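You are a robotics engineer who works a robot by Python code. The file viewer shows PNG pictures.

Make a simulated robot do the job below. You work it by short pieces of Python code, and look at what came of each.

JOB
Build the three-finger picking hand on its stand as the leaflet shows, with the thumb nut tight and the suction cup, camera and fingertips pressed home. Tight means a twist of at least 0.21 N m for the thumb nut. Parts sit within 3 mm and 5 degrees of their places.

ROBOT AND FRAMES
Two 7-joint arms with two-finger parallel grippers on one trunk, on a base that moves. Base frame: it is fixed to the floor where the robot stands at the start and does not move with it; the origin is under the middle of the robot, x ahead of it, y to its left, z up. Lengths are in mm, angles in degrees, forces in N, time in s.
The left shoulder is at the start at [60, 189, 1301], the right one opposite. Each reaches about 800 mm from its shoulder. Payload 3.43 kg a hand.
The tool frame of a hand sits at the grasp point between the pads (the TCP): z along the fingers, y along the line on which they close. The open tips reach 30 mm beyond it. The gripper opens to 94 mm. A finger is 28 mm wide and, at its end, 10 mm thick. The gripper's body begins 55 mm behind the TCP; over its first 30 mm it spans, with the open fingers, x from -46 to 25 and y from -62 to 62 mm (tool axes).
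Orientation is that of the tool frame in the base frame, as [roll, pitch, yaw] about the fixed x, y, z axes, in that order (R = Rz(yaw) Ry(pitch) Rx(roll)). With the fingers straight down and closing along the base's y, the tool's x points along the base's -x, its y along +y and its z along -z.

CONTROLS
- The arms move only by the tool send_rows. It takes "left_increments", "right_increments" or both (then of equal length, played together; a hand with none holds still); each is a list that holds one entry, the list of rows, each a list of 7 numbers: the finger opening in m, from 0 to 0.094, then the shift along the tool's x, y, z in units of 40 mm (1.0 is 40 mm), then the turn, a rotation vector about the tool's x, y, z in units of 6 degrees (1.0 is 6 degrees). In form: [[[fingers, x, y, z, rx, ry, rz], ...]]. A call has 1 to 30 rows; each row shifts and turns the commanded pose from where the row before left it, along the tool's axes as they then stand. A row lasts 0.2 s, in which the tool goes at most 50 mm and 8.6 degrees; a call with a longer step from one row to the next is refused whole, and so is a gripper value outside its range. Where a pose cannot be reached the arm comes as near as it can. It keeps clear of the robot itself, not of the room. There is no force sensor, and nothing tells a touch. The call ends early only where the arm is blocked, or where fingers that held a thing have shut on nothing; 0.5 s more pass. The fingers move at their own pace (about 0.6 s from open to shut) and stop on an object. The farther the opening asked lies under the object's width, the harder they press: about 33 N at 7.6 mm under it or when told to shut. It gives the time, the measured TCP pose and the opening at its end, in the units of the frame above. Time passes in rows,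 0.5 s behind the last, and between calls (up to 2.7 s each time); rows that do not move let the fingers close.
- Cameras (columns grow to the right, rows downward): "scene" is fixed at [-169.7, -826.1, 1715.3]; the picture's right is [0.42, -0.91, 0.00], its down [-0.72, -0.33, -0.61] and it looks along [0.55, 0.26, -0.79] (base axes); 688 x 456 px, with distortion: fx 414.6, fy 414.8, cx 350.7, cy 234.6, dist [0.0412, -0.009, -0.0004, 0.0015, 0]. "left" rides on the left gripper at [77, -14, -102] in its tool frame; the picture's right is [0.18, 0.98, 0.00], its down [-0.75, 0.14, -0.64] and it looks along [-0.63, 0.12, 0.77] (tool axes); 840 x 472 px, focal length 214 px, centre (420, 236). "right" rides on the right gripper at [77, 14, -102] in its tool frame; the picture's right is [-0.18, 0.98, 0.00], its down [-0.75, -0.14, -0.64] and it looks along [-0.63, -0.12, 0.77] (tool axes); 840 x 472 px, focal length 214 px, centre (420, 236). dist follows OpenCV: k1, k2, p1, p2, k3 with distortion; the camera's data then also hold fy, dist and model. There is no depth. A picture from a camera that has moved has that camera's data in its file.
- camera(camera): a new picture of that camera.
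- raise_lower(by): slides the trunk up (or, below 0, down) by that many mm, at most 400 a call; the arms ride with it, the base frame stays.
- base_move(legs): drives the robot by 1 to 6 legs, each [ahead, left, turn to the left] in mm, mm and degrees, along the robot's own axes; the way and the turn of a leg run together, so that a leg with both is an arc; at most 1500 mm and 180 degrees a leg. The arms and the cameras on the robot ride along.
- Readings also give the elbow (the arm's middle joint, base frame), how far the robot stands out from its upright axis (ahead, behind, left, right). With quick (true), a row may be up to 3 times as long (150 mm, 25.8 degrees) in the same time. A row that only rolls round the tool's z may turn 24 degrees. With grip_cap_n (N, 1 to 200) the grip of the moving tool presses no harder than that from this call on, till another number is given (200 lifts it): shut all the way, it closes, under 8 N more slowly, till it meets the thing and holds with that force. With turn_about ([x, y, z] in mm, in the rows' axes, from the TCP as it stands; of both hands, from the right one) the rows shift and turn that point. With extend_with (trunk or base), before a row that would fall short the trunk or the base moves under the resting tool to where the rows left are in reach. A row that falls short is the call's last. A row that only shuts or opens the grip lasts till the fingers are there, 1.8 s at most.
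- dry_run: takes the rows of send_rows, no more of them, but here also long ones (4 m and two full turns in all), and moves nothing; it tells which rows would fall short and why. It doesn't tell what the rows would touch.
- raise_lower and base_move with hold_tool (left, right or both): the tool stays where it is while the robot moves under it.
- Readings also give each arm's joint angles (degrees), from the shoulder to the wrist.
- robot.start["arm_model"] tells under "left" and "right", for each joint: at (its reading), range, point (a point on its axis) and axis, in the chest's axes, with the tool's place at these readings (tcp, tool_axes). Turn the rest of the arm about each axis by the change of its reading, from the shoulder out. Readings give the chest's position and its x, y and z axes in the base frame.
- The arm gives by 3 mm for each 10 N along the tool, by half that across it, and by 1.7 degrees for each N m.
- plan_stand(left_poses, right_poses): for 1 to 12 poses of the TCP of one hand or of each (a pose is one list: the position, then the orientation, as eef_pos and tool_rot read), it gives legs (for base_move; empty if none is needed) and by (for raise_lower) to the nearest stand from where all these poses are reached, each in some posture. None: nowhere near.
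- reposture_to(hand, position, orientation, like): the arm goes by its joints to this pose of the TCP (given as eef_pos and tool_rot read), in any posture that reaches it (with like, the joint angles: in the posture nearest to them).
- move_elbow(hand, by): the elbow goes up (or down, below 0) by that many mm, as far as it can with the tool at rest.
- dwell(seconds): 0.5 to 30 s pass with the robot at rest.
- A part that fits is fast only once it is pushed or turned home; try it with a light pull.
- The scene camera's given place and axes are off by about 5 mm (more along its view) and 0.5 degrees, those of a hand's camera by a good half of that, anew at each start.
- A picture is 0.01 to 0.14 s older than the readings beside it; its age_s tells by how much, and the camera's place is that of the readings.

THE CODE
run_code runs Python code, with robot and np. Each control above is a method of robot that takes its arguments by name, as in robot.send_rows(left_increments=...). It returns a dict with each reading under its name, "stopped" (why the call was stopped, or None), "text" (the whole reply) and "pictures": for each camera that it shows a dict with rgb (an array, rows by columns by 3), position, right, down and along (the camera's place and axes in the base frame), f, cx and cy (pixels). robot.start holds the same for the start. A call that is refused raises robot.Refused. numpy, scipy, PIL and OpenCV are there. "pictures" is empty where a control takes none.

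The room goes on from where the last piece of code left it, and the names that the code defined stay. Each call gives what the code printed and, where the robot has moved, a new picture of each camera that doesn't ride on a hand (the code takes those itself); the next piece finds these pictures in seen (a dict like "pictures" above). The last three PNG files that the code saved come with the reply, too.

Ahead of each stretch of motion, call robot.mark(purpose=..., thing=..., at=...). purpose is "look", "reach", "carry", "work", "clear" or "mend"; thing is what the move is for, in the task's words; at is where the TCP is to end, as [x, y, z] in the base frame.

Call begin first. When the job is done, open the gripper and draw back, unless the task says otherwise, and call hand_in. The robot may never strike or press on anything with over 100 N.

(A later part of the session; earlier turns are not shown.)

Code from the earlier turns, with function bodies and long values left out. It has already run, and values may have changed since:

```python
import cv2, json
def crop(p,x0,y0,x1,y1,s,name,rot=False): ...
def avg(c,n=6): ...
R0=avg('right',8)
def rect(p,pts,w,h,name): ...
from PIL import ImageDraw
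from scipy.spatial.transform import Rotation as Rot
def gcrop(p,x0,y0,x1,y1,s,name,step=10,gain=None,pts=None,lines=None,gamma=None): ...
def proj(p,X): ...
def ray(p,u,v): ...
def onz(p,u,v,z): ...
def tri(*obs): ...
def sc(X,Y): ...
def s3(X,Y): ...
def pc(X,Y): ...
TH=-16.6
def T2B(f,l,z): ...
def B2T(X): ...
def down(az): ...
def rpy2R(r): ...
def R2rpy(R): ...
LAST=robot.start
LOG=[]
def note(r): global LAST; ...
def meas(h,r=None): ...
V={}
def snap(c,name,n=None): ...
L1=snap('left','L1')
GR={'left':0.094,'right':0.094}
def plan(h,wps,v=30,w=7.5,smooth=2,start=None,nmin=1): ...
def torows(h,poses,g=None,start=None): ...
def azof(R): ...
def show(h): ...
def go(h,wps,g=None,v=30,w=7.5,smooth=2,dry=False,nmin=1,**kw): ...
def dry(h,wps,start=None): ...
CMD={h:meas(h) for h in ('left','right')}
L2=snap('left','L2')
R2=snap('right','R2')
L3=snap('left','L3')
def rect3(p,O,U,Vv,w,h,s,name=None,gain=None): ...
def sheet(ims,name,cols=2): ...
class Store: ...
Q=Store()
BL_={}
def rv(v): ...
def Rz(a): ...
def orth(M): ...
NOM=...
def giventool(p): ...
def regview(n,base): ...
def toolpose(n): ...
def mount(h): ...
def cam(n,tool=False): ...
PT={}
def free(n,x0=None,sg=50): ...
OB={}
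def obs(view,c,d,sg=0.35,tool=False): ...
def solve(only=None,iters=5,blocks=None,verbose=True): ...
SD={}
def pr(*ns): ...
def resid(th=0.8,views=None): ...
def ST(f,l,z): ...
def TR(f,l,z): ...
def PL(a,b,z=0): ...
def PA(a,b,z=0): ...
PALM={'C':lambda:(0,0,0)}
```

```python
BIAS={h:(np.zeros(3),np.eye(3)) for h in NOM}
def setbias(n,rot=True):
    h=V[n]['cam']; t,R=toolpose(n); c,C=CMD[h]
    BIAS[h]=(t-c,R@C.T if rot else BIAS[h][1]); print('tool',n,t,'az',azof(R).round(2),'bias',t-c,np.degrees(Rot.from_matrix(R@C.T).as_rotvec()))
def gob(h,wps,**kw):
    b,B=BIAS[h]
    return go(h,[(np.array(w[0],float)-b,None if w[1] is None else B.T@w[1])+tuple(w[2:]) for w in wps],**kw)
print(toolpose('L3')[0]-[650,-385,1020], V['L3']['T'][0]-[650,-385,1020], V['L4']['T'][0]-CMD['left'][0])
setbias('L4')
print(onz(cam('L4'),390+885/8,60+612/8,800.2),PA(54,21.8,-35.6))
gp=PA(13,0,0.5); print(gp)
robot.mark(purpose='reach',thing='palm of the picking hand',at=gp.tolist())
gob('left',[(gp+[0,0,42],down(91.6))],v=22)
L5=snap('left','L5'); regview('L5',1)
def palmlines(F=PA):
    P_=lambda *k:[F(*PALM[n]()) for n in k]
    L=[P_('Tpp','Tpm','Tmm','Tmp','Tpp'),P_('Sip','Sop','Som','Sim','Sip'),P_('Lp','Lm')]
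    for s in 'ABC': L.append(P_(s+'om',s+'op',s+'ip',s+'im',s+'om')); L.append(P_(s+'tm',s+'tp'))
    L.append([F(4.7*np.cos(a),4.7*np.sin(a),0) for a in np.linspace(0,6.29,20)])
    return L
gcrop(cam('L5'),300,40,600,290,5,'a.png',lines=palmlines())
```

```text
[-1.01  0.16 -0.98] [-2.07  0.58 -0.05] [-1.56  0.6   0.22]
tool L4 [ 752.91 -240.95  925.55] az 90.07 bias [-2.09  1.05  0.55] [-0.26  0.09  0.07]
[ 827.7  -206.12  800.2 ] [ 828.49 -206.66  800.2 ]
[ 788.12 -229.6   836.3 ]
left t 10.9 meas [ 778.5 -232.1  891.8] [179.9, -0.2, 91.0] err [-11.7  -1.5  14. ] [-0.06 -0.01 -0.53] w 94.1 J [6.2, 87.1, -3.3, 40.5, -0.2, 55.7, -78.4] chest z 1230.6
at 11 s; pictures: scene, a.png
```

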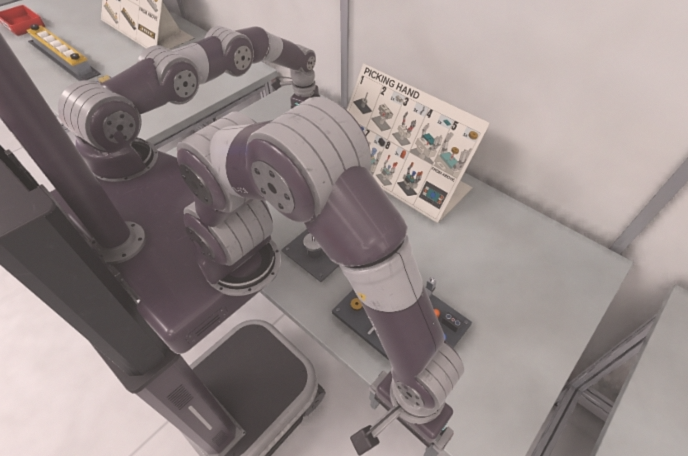

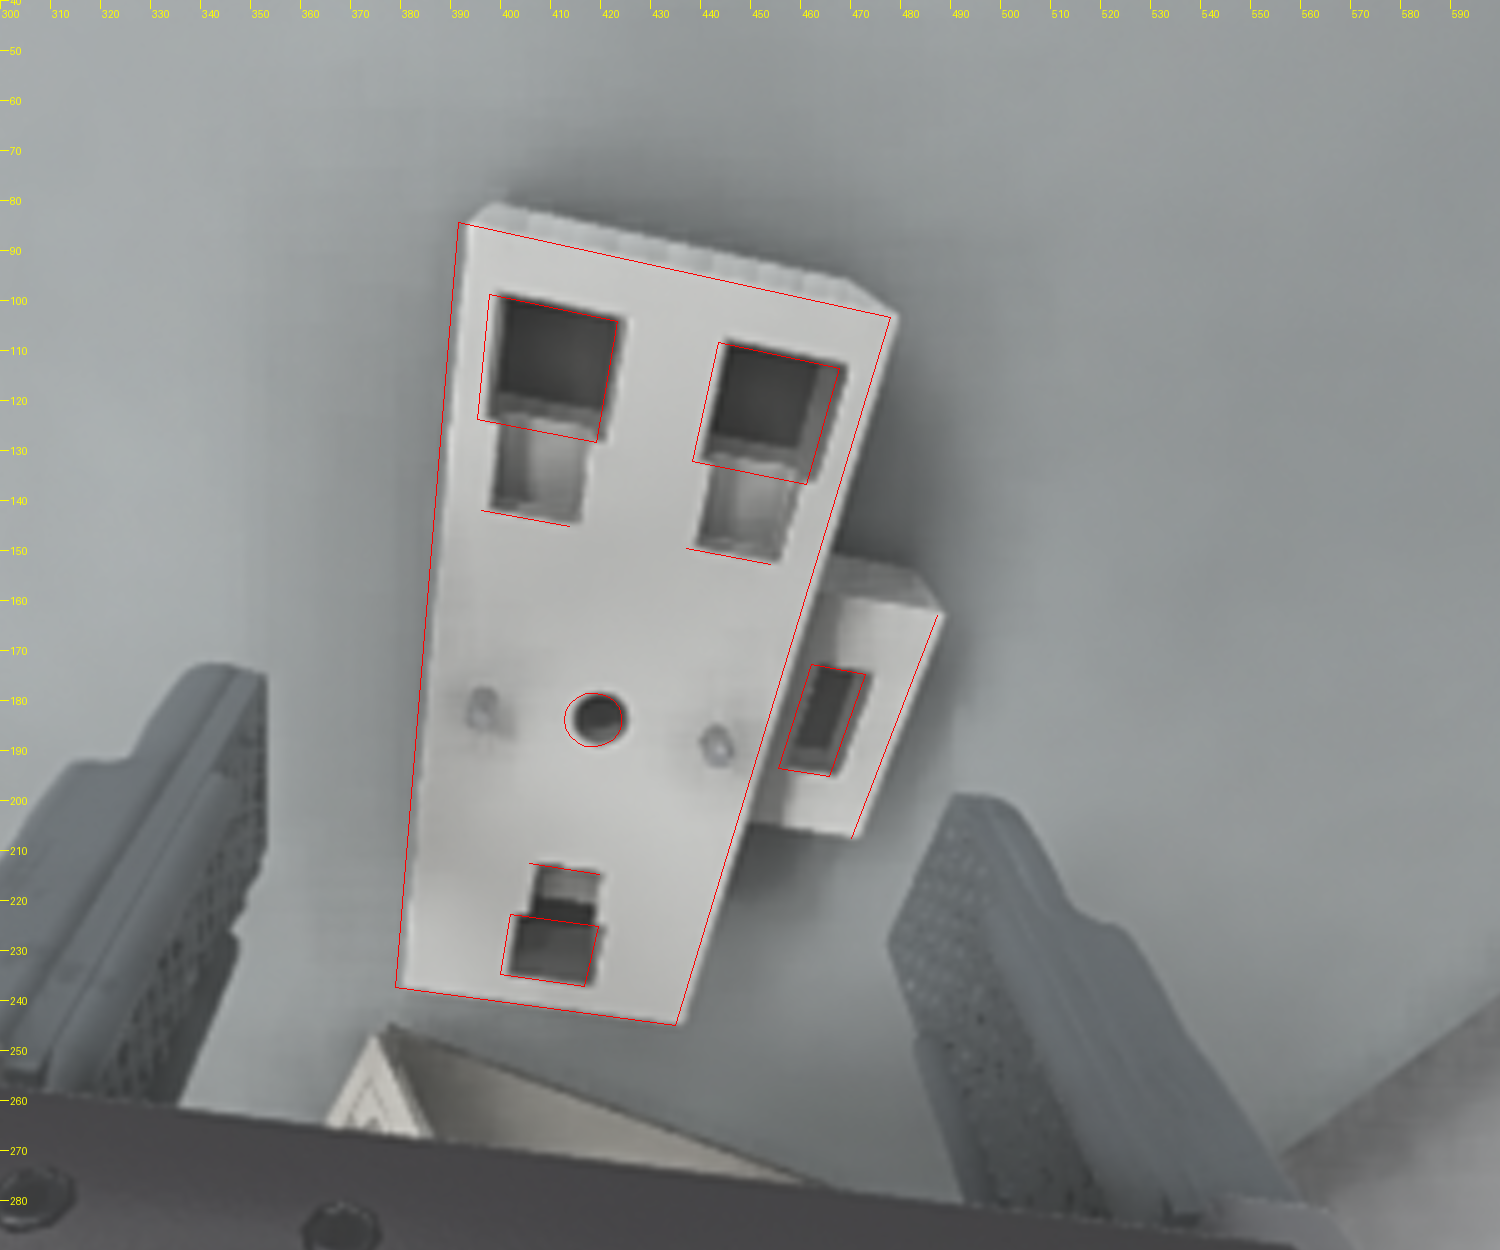

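```python
print(LAST['text'])
```

```text
t: 10.9
left_eef_pos: [778.5, -232.1, 891.8]
left_tool_rot: [179.9, -0.2, 91.0]
left_gripper_width: 94.1
left_joint angles: [6.2, 87.1, -3.3, 40.5, -0.2, 55.7, -78.4]
left_elbow: [540.3, -191.2, 1221.6]
left hand out of reach, approached as far as the arm can: row 3 (row 3: joint 6 at its end (1 is at the shoulder); short by 10.0 mm and 0.0 degrees)
right_eef_pos: [21.4, -837.2, 1046.5]
right_tool_rot: [179.9, -0.2, 163.4]
right_gripper_width: 94.0
right_joint angles: [88.8, 18.8, 27.2, 103.2, 0.0, 30.8, -88.9]
right_elbow: [62.6, -674.4, 1467.6]
left joints allow a turn about the tool's z of: [90.0, -250.0]
trunk travel left (down, up): [-803.0, 187.0]
robot x, y, heading: [110.6, -293.7, -16.4]
stands out: [685.0, 264.0, 345.0, 610.0]
chest position: [112.8, -295.2, 1230.6]
chest axes: [[0.9584, -0.2854, -0.0012], [0.2854, 0.9584, 0.0009], [0.0009, -0.0012, 1.0]]
at 11 s; pictures: none, as the robot has not moved
```

```python
robot.mark(purpose='reach',thing='palm of the picking hand',at=gp.tolist())
r=note(robot.base_move(legs=[[45,0,0]],hold_tool='left'))
print(r['text'])
CMD={h:meas(h) for h in NOM}
L6=snap('left','L6'); regview('L6',2)
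gcrop(cam('L6'),300,40,600,290,5,'a.png',lines=palmlines())
```

```text
t: 12.6
left_eef_pos: [776.3, -232.1, 892.5]
left_tool_rot: [179.8, -0.2, 91.0]
left_gripper_width: 94.1
left_joint angles: [6.6, 72.1, 6.1, 60.6, -0.2, 41.1, -78.9]
left_elbow: [573.7, -196.1, 1276.9]
right_eef_pos: [63.5, -851.3, 1044.7]
right_tool_rot: [179.9, -0.1, 163.4]
right_gripper_width: 94.0
right_joint angles: [88.9, 18.8, 27.2, 103.2, 0.0, 30.9, -88.8]
right_elbow: [108.3, -688.0, 1467.4]
trunk travel left (down, up): [-803.0, 187.0]
robot x, y, heading: [149.1, -308.6, -16.7]
stands out: [639.0, 245.0, 345.0, 609.0]
chest position: [155.2, -308.9, 1231.0]
chest axes: [[0.9584, -0.2854, -0.0006], [0.2854, 0.9584, 0.0009], [0.0003, -0.001, 1.0]]
at 13 s; pictures: scene, a.png
```

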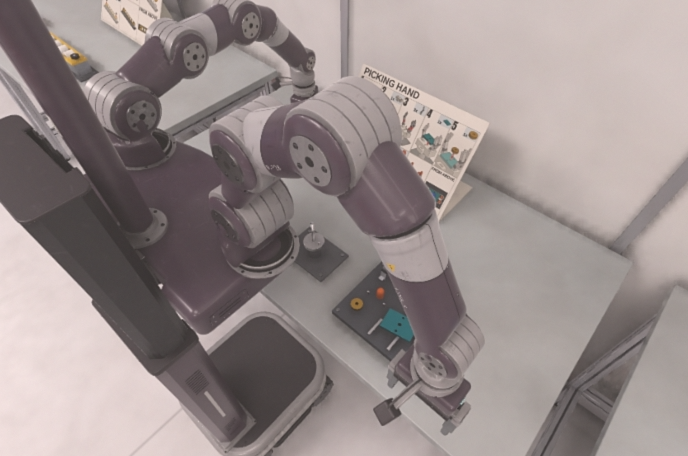

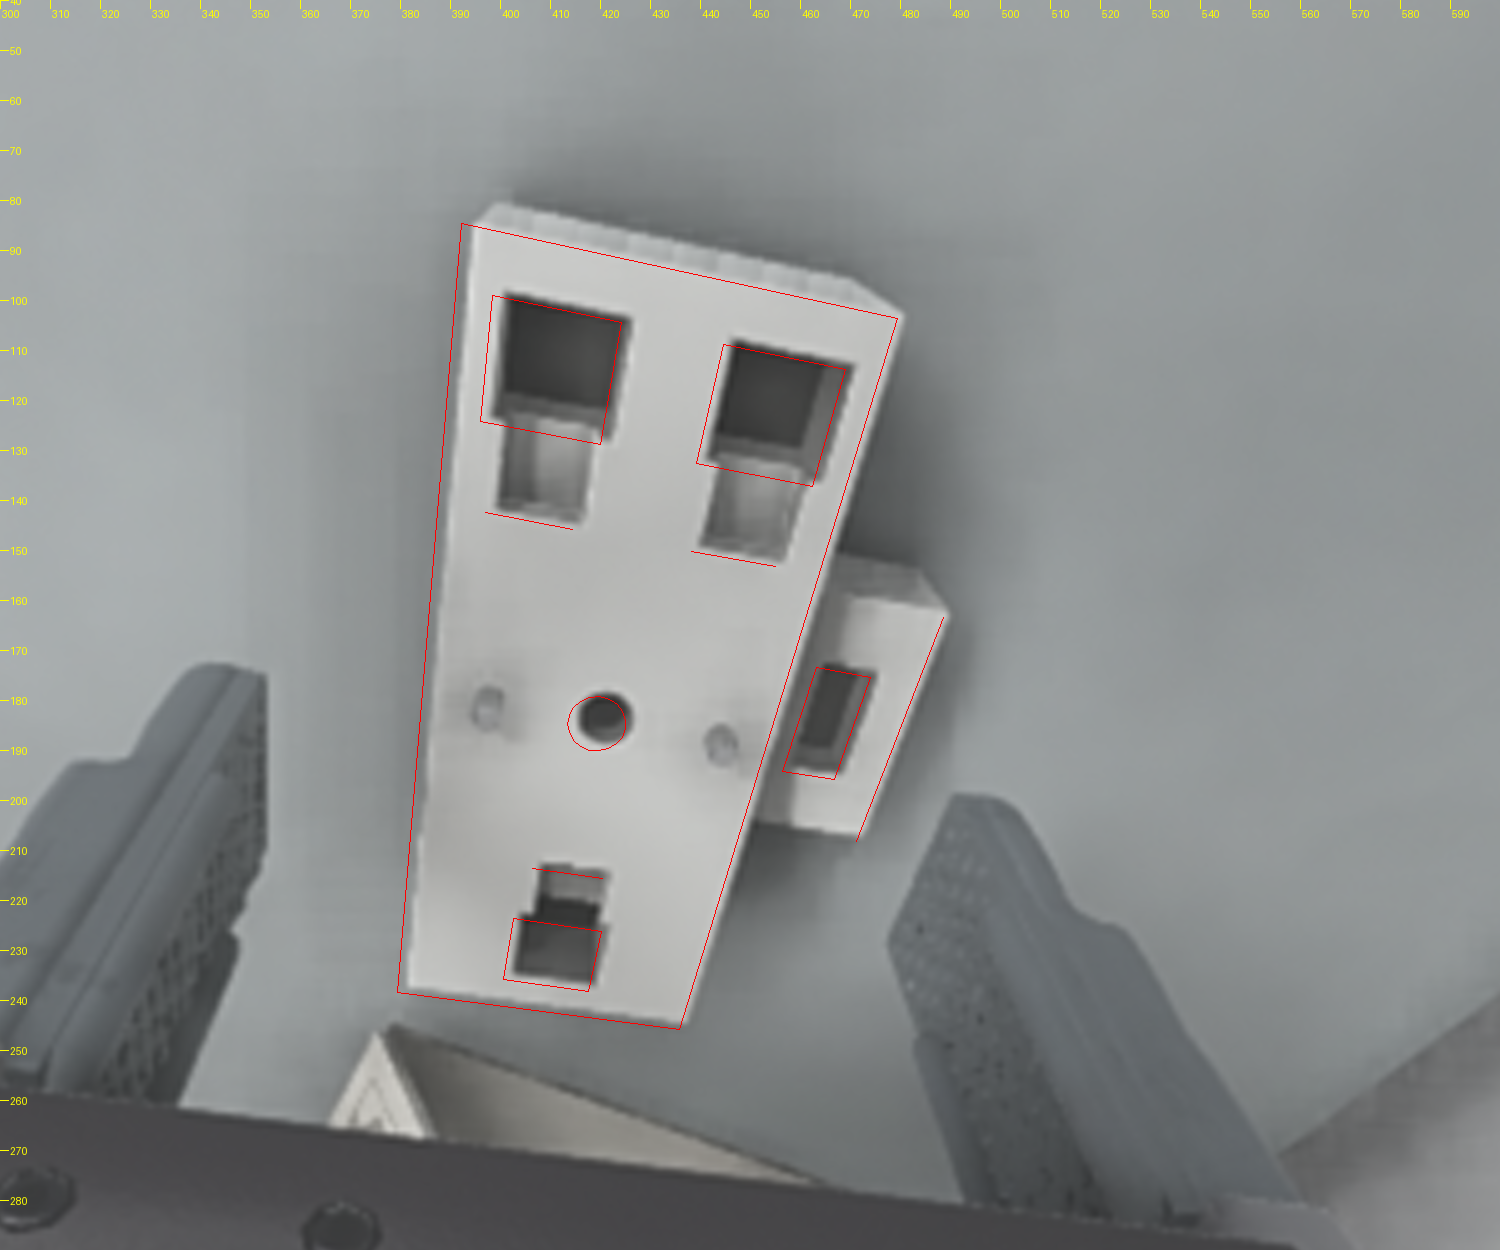

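```python
from scipy.ndimage import map_coordinates
for b in range(0,8): Q.add('b_%d'%b,np.zeros(3),np.array([.3,.3,.02]),True)
def seg(a,b,n,m=0.1): t=np.linspace(m,1-m,n)[:,None]; return np.asarray(a)*(1-t)+np.asarray(b)*t
def circ(c,r,n=24,a0=0,a1=360,R=np.eye(3)):
    a=np.radians(np.linspace(a0,a1,n,endpoint=(a1-a0<360))); return np.asarray(c)+r*np.stack([np.cos(a),np.sin(a),0*a],-1)@R.T
def hit(o,X,box):
    c,R,hf=box; o=R.T@(o-c); d=(X-c)@R-o; d[np.abs(d)<1e-9]=1e-9
    t1=(-hf-o)/d; t2=(hf-o)/d; a=np.minimum(t1,t2).max(1); b=np.maximum(t1,t2).min(1)
    return (a<b)&(b>0)&(a<0.995)
def bx(t,R,lo,hi): lo=np.array(lo,float); hi=np.array(hi,float); return (t+R@((lo+hi)/2),R,(hi-lo)/2)
def gripboxes(t,R,w,own=True):
    w=w/2; B=[]
    for s in (1,-1):
        for lo,hi in (([-16,w-2,0],[16,w+12,32]),([-16.5,w-2,-55],[16.5,w+19,8])):
            lo=list(lo); hi=list(hi)
            if s<0: lo[1],hi[1]=-hi[1],-lo[1]
            B.append(bx(t,R,lo,hi))
    B.append(bx(t,R,[-46,-max(50,w+20),-90],[26,max(50,w+20),-53])); B.append(bx(t,R,[-50,-58,-400],[42,58,-82]))
    if not own: B.append(bx(t,R,[40,-35,-150],[105,35,-85]))
    return B
OCC=[]   # functions giving world boxes
def occl(n,tool=False):
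    p=V[n]; rd=p['rd']; B=[]
    if tool: return gripboxes(np.zeros(3),np.eye(3),rd[p['cam']+'_gripper_width'])
    for h in NOM:
        t,R=toolpose(n) if h==p['cam'] else meas(h,rd)
        B+=gripboxes(t,R,rd[h+'_gripper_width'],h==p['cam'])
    return B
ED={}
def match(n,key,fn,rad=3,sg=0.35,thr=4,boxes=(),tool=False,pol=None,noocc=False):
    """fn() -> list of polylines. finds image edges near them and adds a residual block"""
    c=cam(n,tool); L=fn(); X=np.vstack(L); uv=proj(c,X)
    T=np.vstack([np.gradient(proj(c,l),axis=0) for l in L]); T/=np.linalg.norm(T,axis=1)[:,None]+1e-9
    Nn=np.stack([-T[:,1],T[:,0]],1); img=c['rgb']; Hh,Ww=img.shape[:2]
    ok=(uv[:,0]>rad+1)&(uv[:,0]<Ww-rad-2)&(uv[:,1]>rad+1)&(uv[:,1]<Hh-rad-2)&((X-c['position'])@c['along']>10)
    for b in ([] if noocc else occl(n,tool))+list(boxes): ok&=~hit(c['position'],X,b)
    s=np.arange(-rad-.5,rad+.51,.125); G=(uv[:,None,:]+s[None,:,None]*Nn[:,None,:]).astype(np.float32)
    prof=sum(cv2.remap(img.astype(np.float32),(G[...,0]+k*T[:,:1]).astype(np.float32),(G[...,1]+k*T[:,1:]).astype(np.float32),cv2.INTER_CUBIC) for k in (-.7,0,.7))/3
    d=prof[:,8:]-prof[:,:-8]; g=np.sqrt((d**2).mean(2)); ss=s[4:-4]
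    if pol is not None:
        pl=np.concatenate([np.full(len(l),q) for l,q in zip(L,pol)]); g=np.where(d.mean(2)*pl[:,None]>=0,g,0)
    j=(g*np.exp(-.5*(ss/(rad*1.2))**2)).argmax(1); off=np.zeros(len(X))
    for i in range(len(X)):
        k=j[i]
        while 0<k<len(ss)-1 and max(g[i,k-1],g[i,k+1])>g[i,k]: k+= 1 if g[i,k+1]>g[i,k-1] else -1
        if k<=1 or k>=len(ss)-2 or g[i,k]<thr: ok[i]=False; continue
        a=b=k
        while a>0 and g[i,a-1]>.6*g[i,k]: a-=1
        while b<len(ss)-1 and g[i,b+1]>.6*g[i,k]: b+=1
        ww=g[i,a:b+1]-.6*g[i,k]; off[i]=(ss[a:b+1]*ww).sum()/ww.sum()
    tg=(uv+off[:,None]*Nn)[ok]; Nk=Nn[ok]
    if ok.sum()==0: BL_.pop(('e',n,key),None); ED.pop((n,key),None); return 0
    BL_[('e',n,key)]=lambda:((proj(cam(n,tool),np.vstack(fn())[ok])-tg)*Nk).sum(1)/sg
    ED[(n,key)]=(tg,fn,tool,sg,ok); return int(ok.sum())
def erep(n):
    print(n,{k:(len(v[0]),float((np.sqrt(np.mean(BL_[('e',n,k)]()**2))*v[3]).round(2))) for (m,k),v in ED.items() if m==n})
def eshow(n,x0,y0,x1,y1,s,name=None,**kw):
    im=gcrop(cam(n),x0,y0,x1,y1,s,None,**kw); d=ImageDraw.Draw(im)
    for (m,k),(tg,fn,tool,sg,ok) in ED.items():
        if m!=n: continue
        for u,v in tg: X,Y=(u-x0)*s,(v-y0)*s; d.ellipse([X-1.5,Y-1.5,X+1.5,Y+1.5],fill=(0,255,0))
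        for l in fn(): d.line([((u-x0)*s,(v-y0)*s) for u,v in proj(cam(n,tool),l)],fill=(255,0,0))
    if name: im.save(name)
    return im
def palmedges(pose):
    def fn():
        t,R=pose(); P_={k:np.array(f()) for k,f in PALM.items()}; L=[]
        for a,b,n in (('Tpp','Tpm',14),('Tpm','Tmm',8),('Tmm','Tmp',14),('Tmp','Tpp',8),('Lp','Lm',6),('Sip','Sop',3),('Sop','Som',4),('Som','Sim',3),('Sim','Sip',4)): L.append(seg(P_[a],P_[b],n,.1 if n>4 else .25))
        for s in 'ABC':
            for a,b in (('om','op'),('op','ip'),('im','om'),('tm','tp')): L.append(seg(P_[s+a],P_[s+b],4,.22))
        L.append(circ([0,0,0],Q['phole'],16))
        return [l@R.T+t for l in L]
    return fn
Q.add('phole',4.6,1)
palm0=lambda:(PA(0,0,0),Rz(Q['pa'][2]))
for rad in (3.5,1.5):
    for n in ('L4','L5','L6'): match(n,'palm',palmedges(palm0),rad,sg=.5)
    solve(iters=3)
for n in ('L4','L5','L6'): erep(n)
pr('pa','pad','sock','ledge','slot','phole','v_L5','v_L6','zt')
setbias('L6')
gp=PA(13,0,0.5); print(gp)
dry('left',[(gp+[0,0,40],down(91.6)),(gp,down(91.6))])
eshow('L6',360,70,500,260,6,'a.png')
```

```text
rms 0.66 n 797 par 182
rms 0.59 n 804 par 182
L4 {'palm': (124, 0.43)}
L5 {'palm': (128, 0.17)}
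L6 {'palm': (128, 0.17)}
pa [775.72, -229.86, 1.54] +- [0.59, 0.62, 0.08]
pad [28.09, 62.09, 35.47] +- [0.1, 0.19, 0.56]
sock [15.04, 8.31, 40.59, 55.27, 6.31, 28.95] +- [0.06, 0.05, 0.15, 0.17, 0.11, 0.1]
ledge [54.16, 21.8, -14.26] +- [0.23, 0.19, 0.26]
slot [36.19, 46.08, 9.96] +- [0.19, 0.22, 0.09]
phole [4.4] +- [0.06]
v_L5 [-0.55, -0.13, -0.3, 0.02, 0.05, -0.11] +- [0.53, 0.52, 0.5, 0.11, 0.11, 0.08]
v_L6 [-0.7, -0.1, 1.46, -0.02, 0.01, -0.05] +- [0.59, 0.59, 0.5, 0.11, 0.11, 0.08]
zt [799.54] +- [0.89]
tool L6 [ 775.75 -232.11  893.68] az 91.13 bias [-0.55 -0.01  1.18] [-0.    0.14  0.13]
[ 788.72 -229.51  835.51]
every row is in reach
at 13 s; pictures: scene, a.png
```

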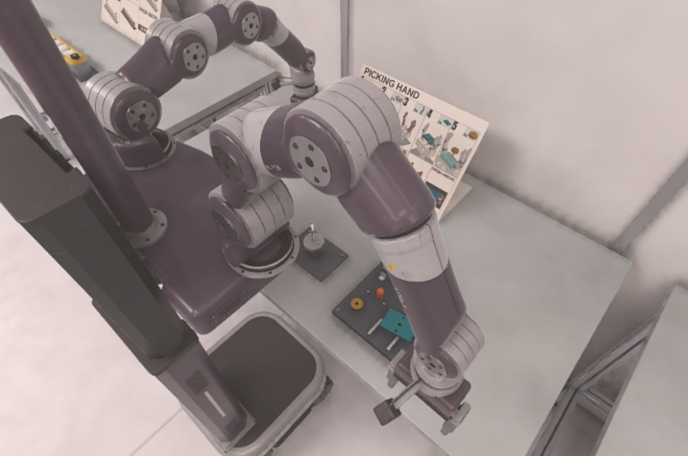

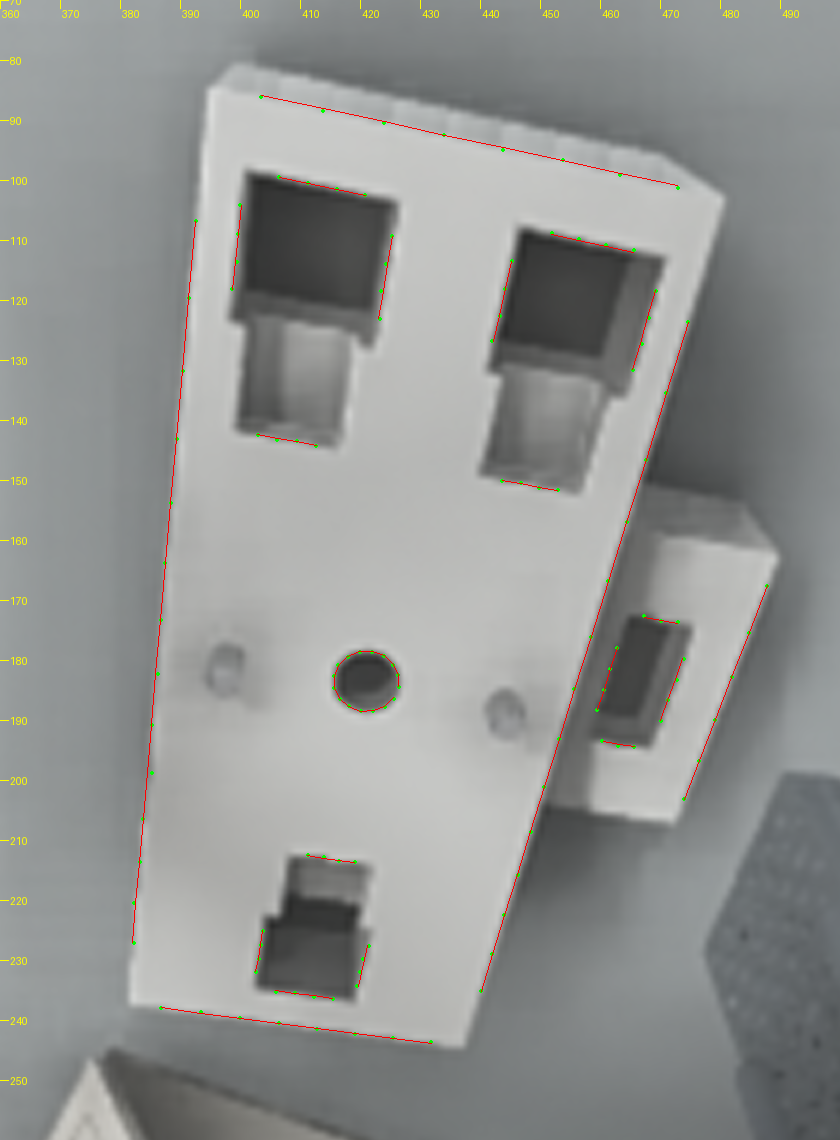

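```python
robot.mark(purpose='reach',thing='palm of the picking hand',at=gp.tolist())
gob('left',[(gp+[0,0,42],down(91.55),11),(gp,down(91.55))],v=15)
L7=snap('left','L7'); regview('L7',2)
for rad in (4,1.5):
    match('L7','palm',palmedges(palm0),rad,sg=.5); solve(only=['v_L7'],iters=3)
solve(iters=2); erep('L7'); setbias('L7'); print(PA(13,0,.5))
eshow('L7',270,80,570,300,5,'a.png')
```

```text
left t 14.2 meas [ 791.3 -229.7  833.3] [-180.0, 0.1, 91.5] err [ 2.  -0.2 -1. ] [-0.1   0.13  0.08] w 94.1 J [7.3, 86.3, 2.7, 46.8, 0.3, 44.1, -79.4] chest z 1229.8
rms 1.19 n 98 par 6
rms 0.61 n 101 par 6
rms 0.58 n 905 par 188
L7 {'palm': (101, 0.22)}
tool L7 [ 789.92 -229.65  834.89] az 91.53 bias [ 0.66 -0.16  0.56] [-0.2   0.22  0.11]
[ 788.86 -229.5   835.54]
at 14 s; pictures: scene, a.png
```

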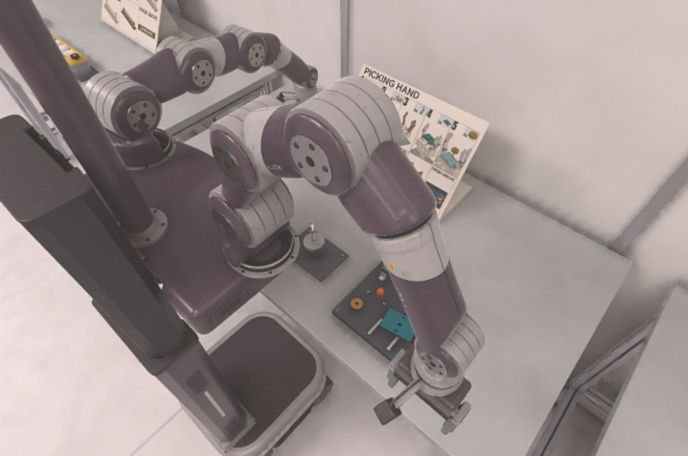

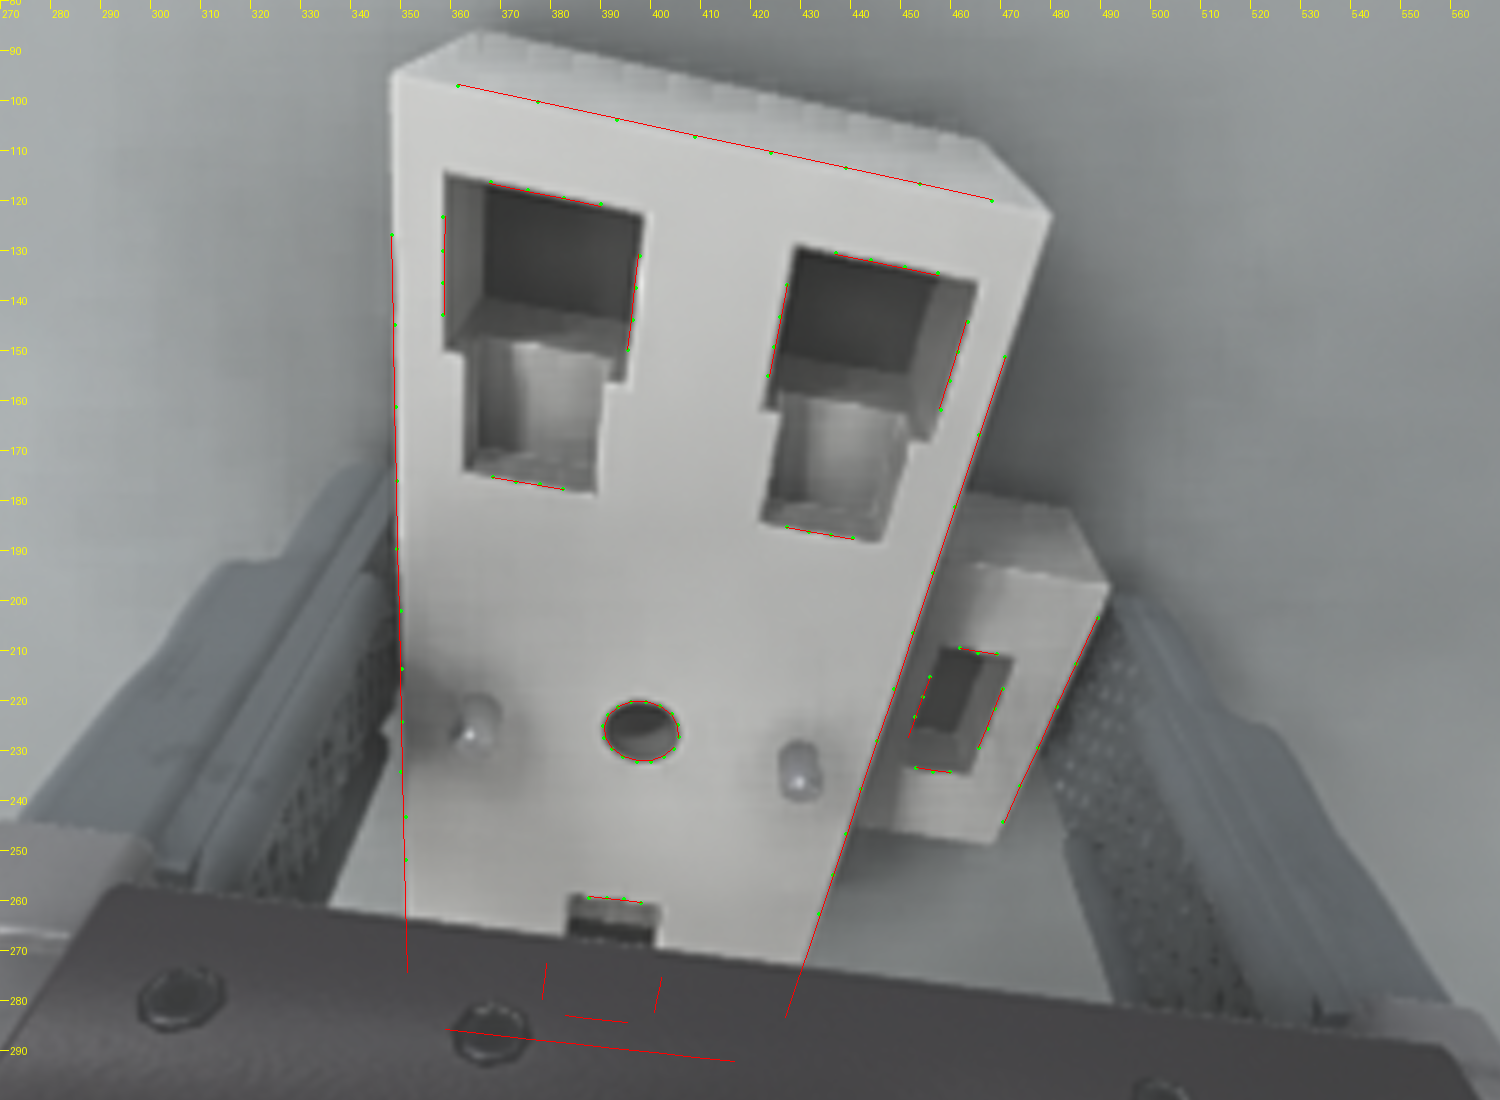

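```python
TH=float(Q['st'][2]); Fv=np.array([np.cos(np.radians(TH)),np.sin(np.radians(TH)),0]); Lv=np.array([-Fv[1],Fv[0],0])
def dT(a): return down(a+TH)
def grip(h,g,n=1,**kw):
    r=note(robot.send_rows(**{h+'_increments':[[[g,0,0,0,0,0,0]]*n]},**kw)); GR[h]=g; show(h); return r
_go=go
def go(h,wps,**kw):
    r=_go(h,wps,**kw)
    if r and ('out of reach' in r['text'] or 'short by' in r['text']): print('!!!',[l for l in r['text'].split('\n') if 'short' in l or 'reach' in l])
    return r
grip('left',0.070)
robot.mark(purpose='carry',thing='palm of the picking hand',at=ST(-13,0,96).tolist())
if 76<LAST['left_gripper_width']<85:
    p0=CMD['left'][0]
    go('left',[(p0+[0,0,30],None,15),(p0+[-25,5,150],down(110))],v=30)
    L8=snap('left','L8'); regview('L8',2)
    gcrop(L8,0,0,840,472,2,'a.png',step=50)
```

```text
left t 14.8 meas [ 791.6 -229.7  833.5] [-180.0, 0.1, 91.5] err [ 2.3 -0.2 -0.8] [-0.1   0.13  0.08] w 84.0 J [7.3, 86.4, 2.7, 46.8, 0.2, 44.1, -79.4] chest z 1229.8
STOPPED: stopped in row 6 (left hand): the held thing left the tool; the commanded pose is now the measured one
left t 16.2 meas [ 777.  -227.7  922.1] [179.5, 0.1, 100.4] err [ 12.7  -3.2 -62.2] [ 0.03 -0.51 -9.6 ] w 69.9 J [7.3, 66.9, 7.2, 63.5, 0.1, 42.0, -70.4] chest z 1231.6
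t: 16.2
left_eef_pos: [777.0, -227.7, 922.1]
left_tool_rot: [179.5, 0.1, 100.4]
left_gripper_width: 69.9
left_joint angles: [7.3, 66.9, 7.2, 63.5, 0.1, 42.0, -70.4]
left_elbow: [569.8, -191.9, 1303.5]
right_eef_pos: [62.9, -851.3, 1046.4]
right_tool_rot: [179.9, -0.2, 163.4]
right_gripper_width: 94.0
right_joint angles: [88.8, 18.8, 27.2, 103.2, -0.1, 30.8, -88.7]
right_elbow: [108.3, -688.0, 1467.4]
left joints allow a turn about the tool's z of: [100.0, -240.0]
trunk travel left (down, up): [-803.0, 187.0]
robot x, y, heading: [149.0, -308.5, -16.7]
stands out: [628.0, 245.0, 342.0, 610.0]
chest position: [154.8, -308.5, 1231.6]
chest axes: [[0.9584, -0.2854, -0.0006], [0.2854, 0.9584, 0.0011], [0.0003, -0.0013, 1.0]]
stopped in row 6 (left hand): the held thing left the tool; the commanded pose is now the measured one
at 16 s; pictures: scene, a.png
```

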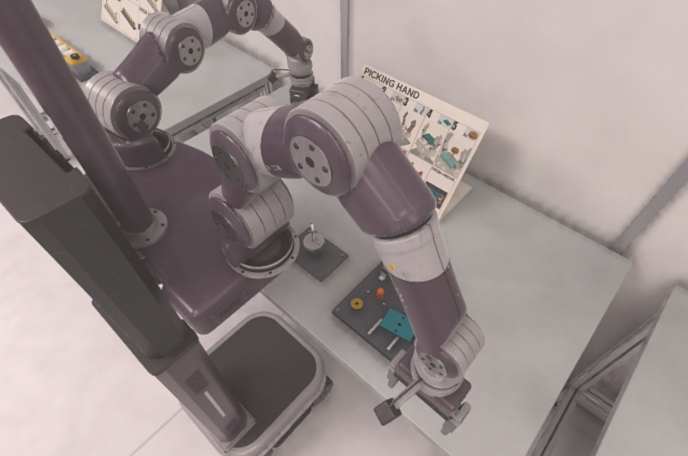

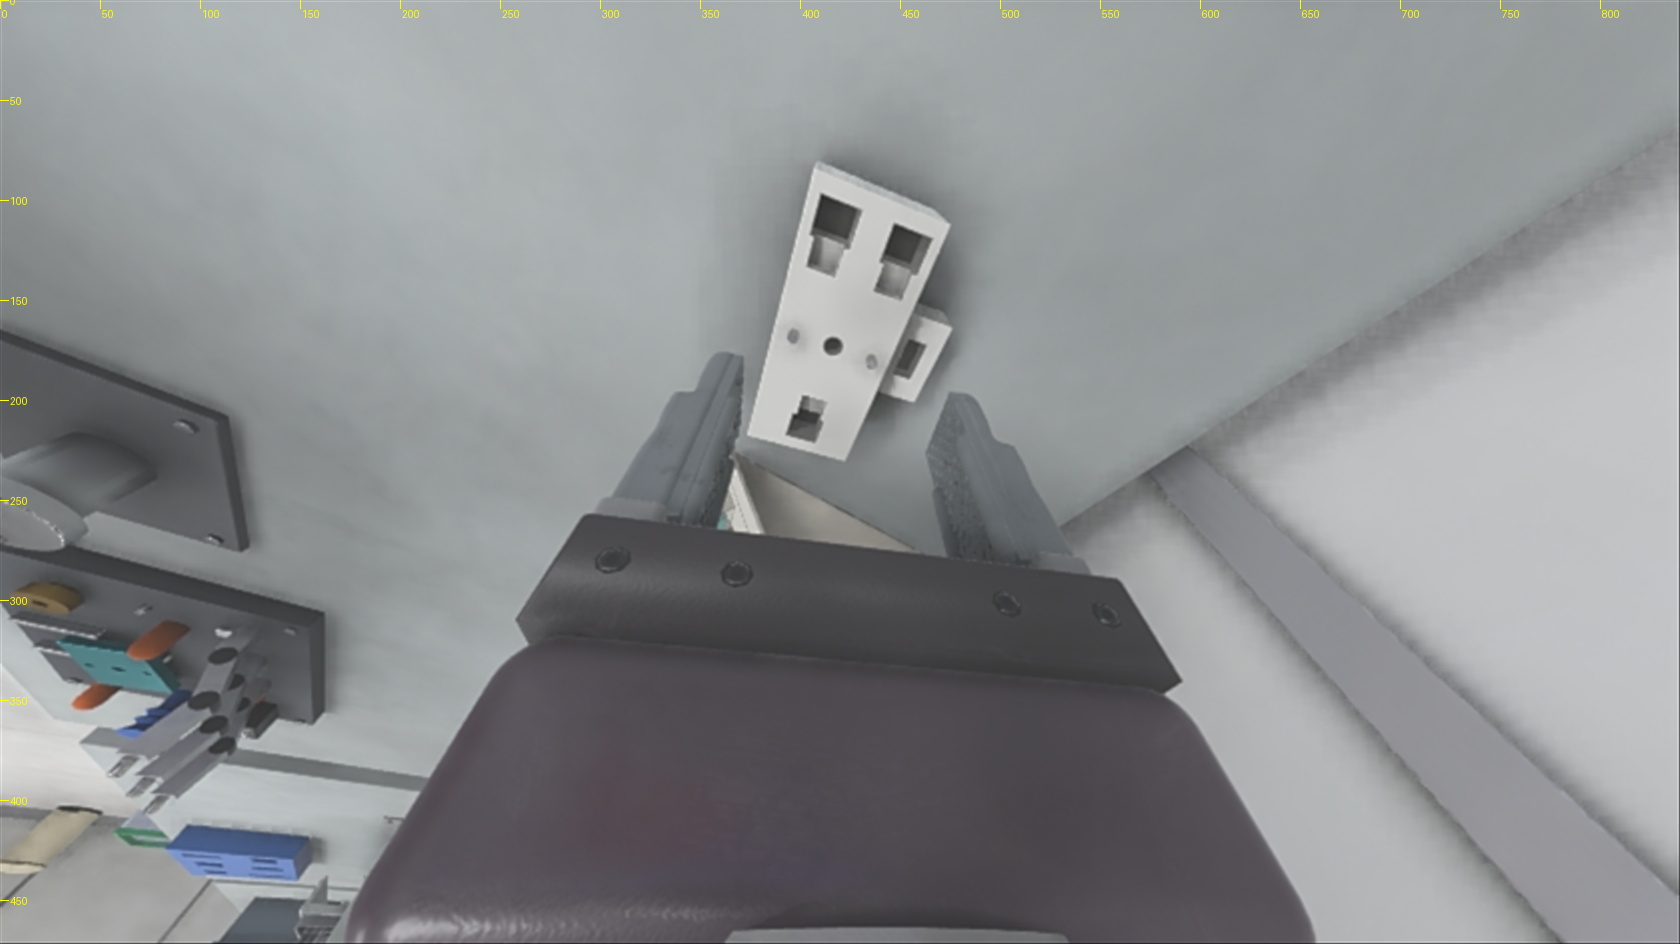

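```python
CMD['left']=meas('left')
Q.add('pa2',Q['pa'],np.array([10,10,5]))
def PA2(a,b,z=0): s=Q['pa2']; return Rz(s[2])@np.array([a,b,z+Q['zt']+Q['pad'][2]])+[s[0],s[1],0]
palm2=lambda:(PA2(0,0,0),Rz(Q['pa2'][2]))
for rad in (7,4,1.5):
    match('L8','palm',palmedges(palm2),rad,sg=.5); solve(only=['v_L8','pa2'],iters=3)
erep('L8'); pr('pa','pa2','v_L8')
print(LOG[-2]['text'])
eshow('L8',290,60,560,290,6,'a.png')
gcrop(L8,0,150,180,420,5,'b.png')
```

```text
rms 3.21 n 128 par 9
rms 1.56 n 124 par 9
rms 0.19 n 127 par 9
L8 {'palm': (127, 0.09)}
pa [775.87, -229.85, 1.55] +- [0.53, 0.58, 0.08]
pa2 [775.44, -232.12, 2.15] +- [1.01, 1.01, 0.15]
v_L8 [0.0, 0.02, -0.47, 0.01, -0.02, -0.0] +- [1.0, 1.0, 0.25, 0.11, 0.11, 0.12]
t: 14.8
left_eef_pos: [791.6, -229.7, 833.5]
left_tool_rot: [-180.0, 0.1, 91.5]
left_gripper_width: 84.0
left_joint angles: [7.3, 86.4, 2.7, 46.8, 0.2, 44.1, -79.4]
left_elbow: [579.9, -194.1, 1209.7]
right_eef_pos: [63.5, -849.8, 1046.3]
right_tool_rot: [179.9, -0.2, 163.4]
right_gripper_width: 94.0
right_joint angles: [88.8, 18.8, 27.2, 103.2, 0.0, 30.9, -88.8]
right_elbow: [108.3, -688.0, 1467.4]
left joints allow a turn about the tool's z of: [90.0, -250.0]
trunk travel left (down, up): [-803.0, 187.0]
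robot x, y, heading: [149.0, -308.6, -16.7]
stands out: [647.0, 245.0, 351.0, 609.0]
chest position: [155.9, -307.7, 1229.8]
chest axes: [[0.9584, -0.2854, -0.0013], [0.2854, 0.9584, 0.0008], [0.001, -0.0011, 1.0]]
at 16 s; pictures: a.png, b.png
```

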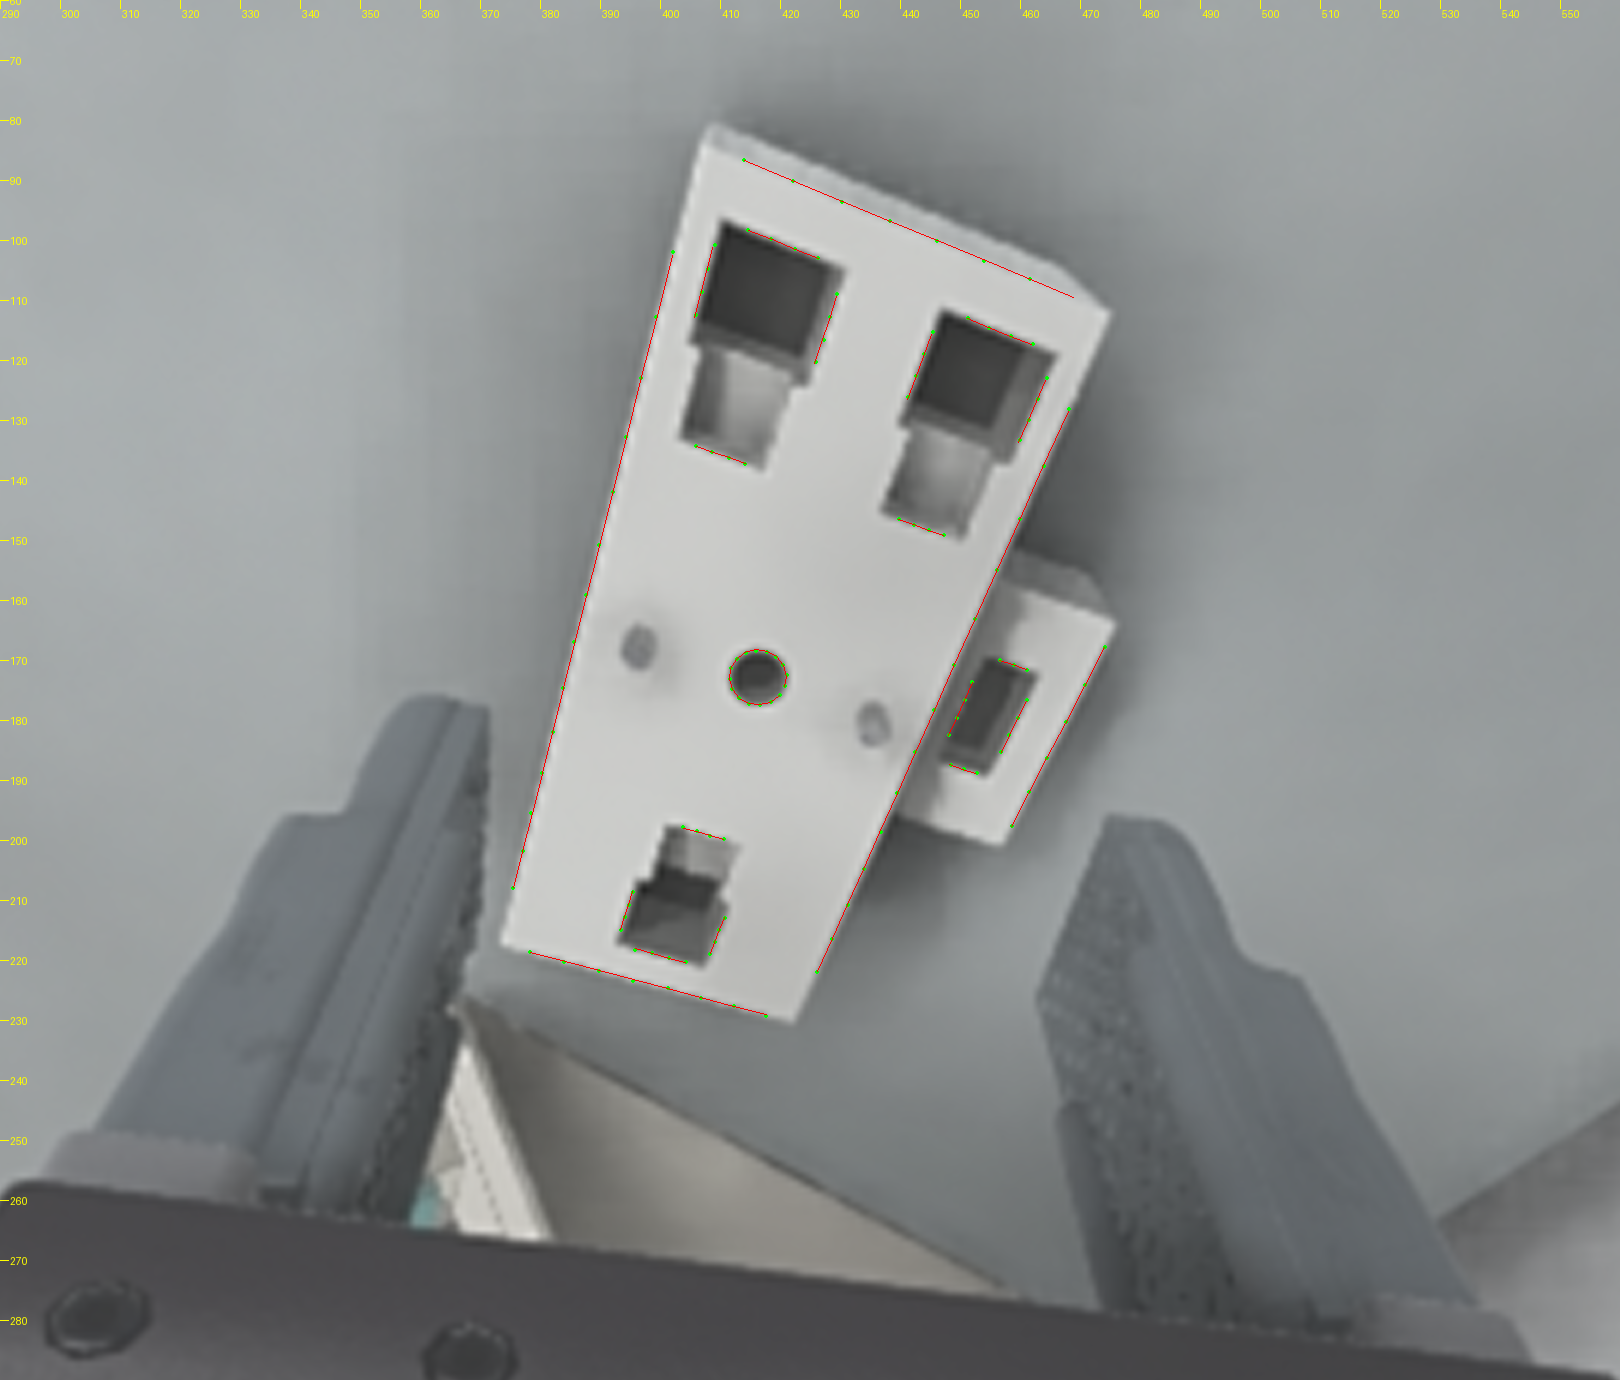

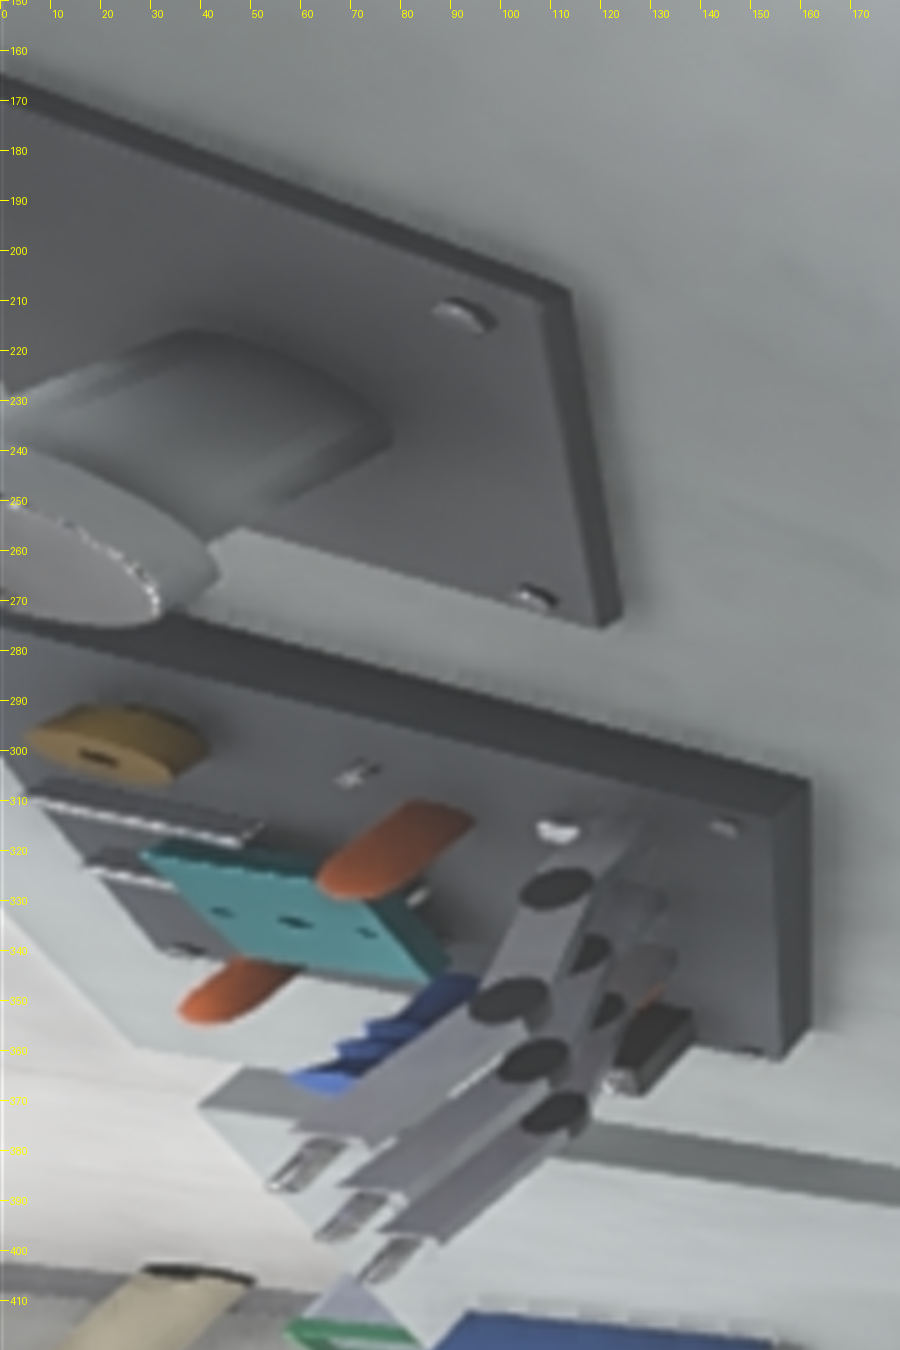

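```python
setbias('L8')
def go2(wl,wr,gl=None,gr=None,vl=30,vr=30,w=7.5,smooth=2,bias=True,delay=(0,0),**kw):
    P_={}; RW={}
    for h,wp,g,v,dl in (('left',wl,gl,vl,delay[0]),('right',wr,gr,vr,delay[1])):
        b,B=BIAS[h] if bias else (np.zeros(3),np.eye(3))
        P_[h]=[CMD[h]]*dl+(plan(h,[(np.array(x[0],float)-b,None if x[1] is None else B.T@x[1])+tuple(x[2:]) for x in wp],v,w,smooth) if wp else [CMD[h]])
    n=max(len(P_[h]) for h in P_); assert n<=30,n
    for h,g in (('left',gl),('right',gr)):
        P_[h]=P_[h]+[P_[h][-1]]*(n-len(P_[h]))
        if isinstance(g,list): g=g+[g[-1]]*(n-len(g))
        RW[h]=torows(h,P_[h],g)
    d=robot.dry_run(left_increments=[RW['left']],right_increments=[RW['right']])['text']
    if d!='every row is in reach': print('NOT RUN:',d); return
    r=note(robot.send_rows(left_increments=[RW['left']],right_increments=[RW['right']],**kw))
    for h in P_: CMD[h]=P_[h][-1]; GR[h]=RW[h][-1][0]; show(h)
    if r.get('stopped') or 'short' in r['text']: print(r['text'])
    return r
robot.mark(purpose='mend',thing='palm of the picking hand',at=PA2(0,0,18).tolist())
go2([(PA2(0,0,38),down(90+Q['pa2'][2]))],None,gl=0.070,gr=0.028,vl=16)
L9=snap('left','L9'); regview('L9',2); R3=snap('right','R3'); regview('R3',2)
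for rad in (5,3,1.5):
    match('L9','palm',palmedges(palm2),rad,sg=.5); solve(only=['v_L9'],iters=3,verbose=False)
solve(iters=2); erep('L9'); setbias('L9'); pr('pa2')
sheet([gcrop(R3,350,160,490,290,7,None),eshow('L9',330,80,510,280,4.5)],'a.png')
gcrop(R3,0,0,840,472,2,'b.png',step=50)
```

```text
tool L8 [ 777.79 -229.2   923.52] az 100.54 bias [ 0.79 -1.5   1.42] [-0.06  0.11  0.14]
left t 18.3 meas [ 774.8 -229.3  871.2] [-179.6, 0.0, 92.2] err [ 0.2  1.3 -0.4] [-0.07  0.51  0.19] w 69.9 J [6.9, 74.7, 7.2, 57.8, 0.0, 40.5, -78.3] chest z 1230.9
right t 18.3 meas [  63.4 -848.2 1047.1] [179.8, -0.1, 163.5] err [-0.1  3.1  2.4] [ 0.1  -0.03  0.1 ] w 27.7 J [89.0, 18.6, 27.2, 103.4, -0.2, 31.0, -88.8] chest z 1230.9
rms 0.53 n 1150 par 203
L9 {'palm': (118, 0.17)}
tool L9 [ 775.28 -230.1   872.8 ] az 92.09 bias [0.63 0.53 1.18] [0.07 0.33 0.07]
pa2 [774.79, -230.48, 2.1] +- [0.79, 0.88, 0.12]
at 18 s; pictures: scene, a.png, b.png
```

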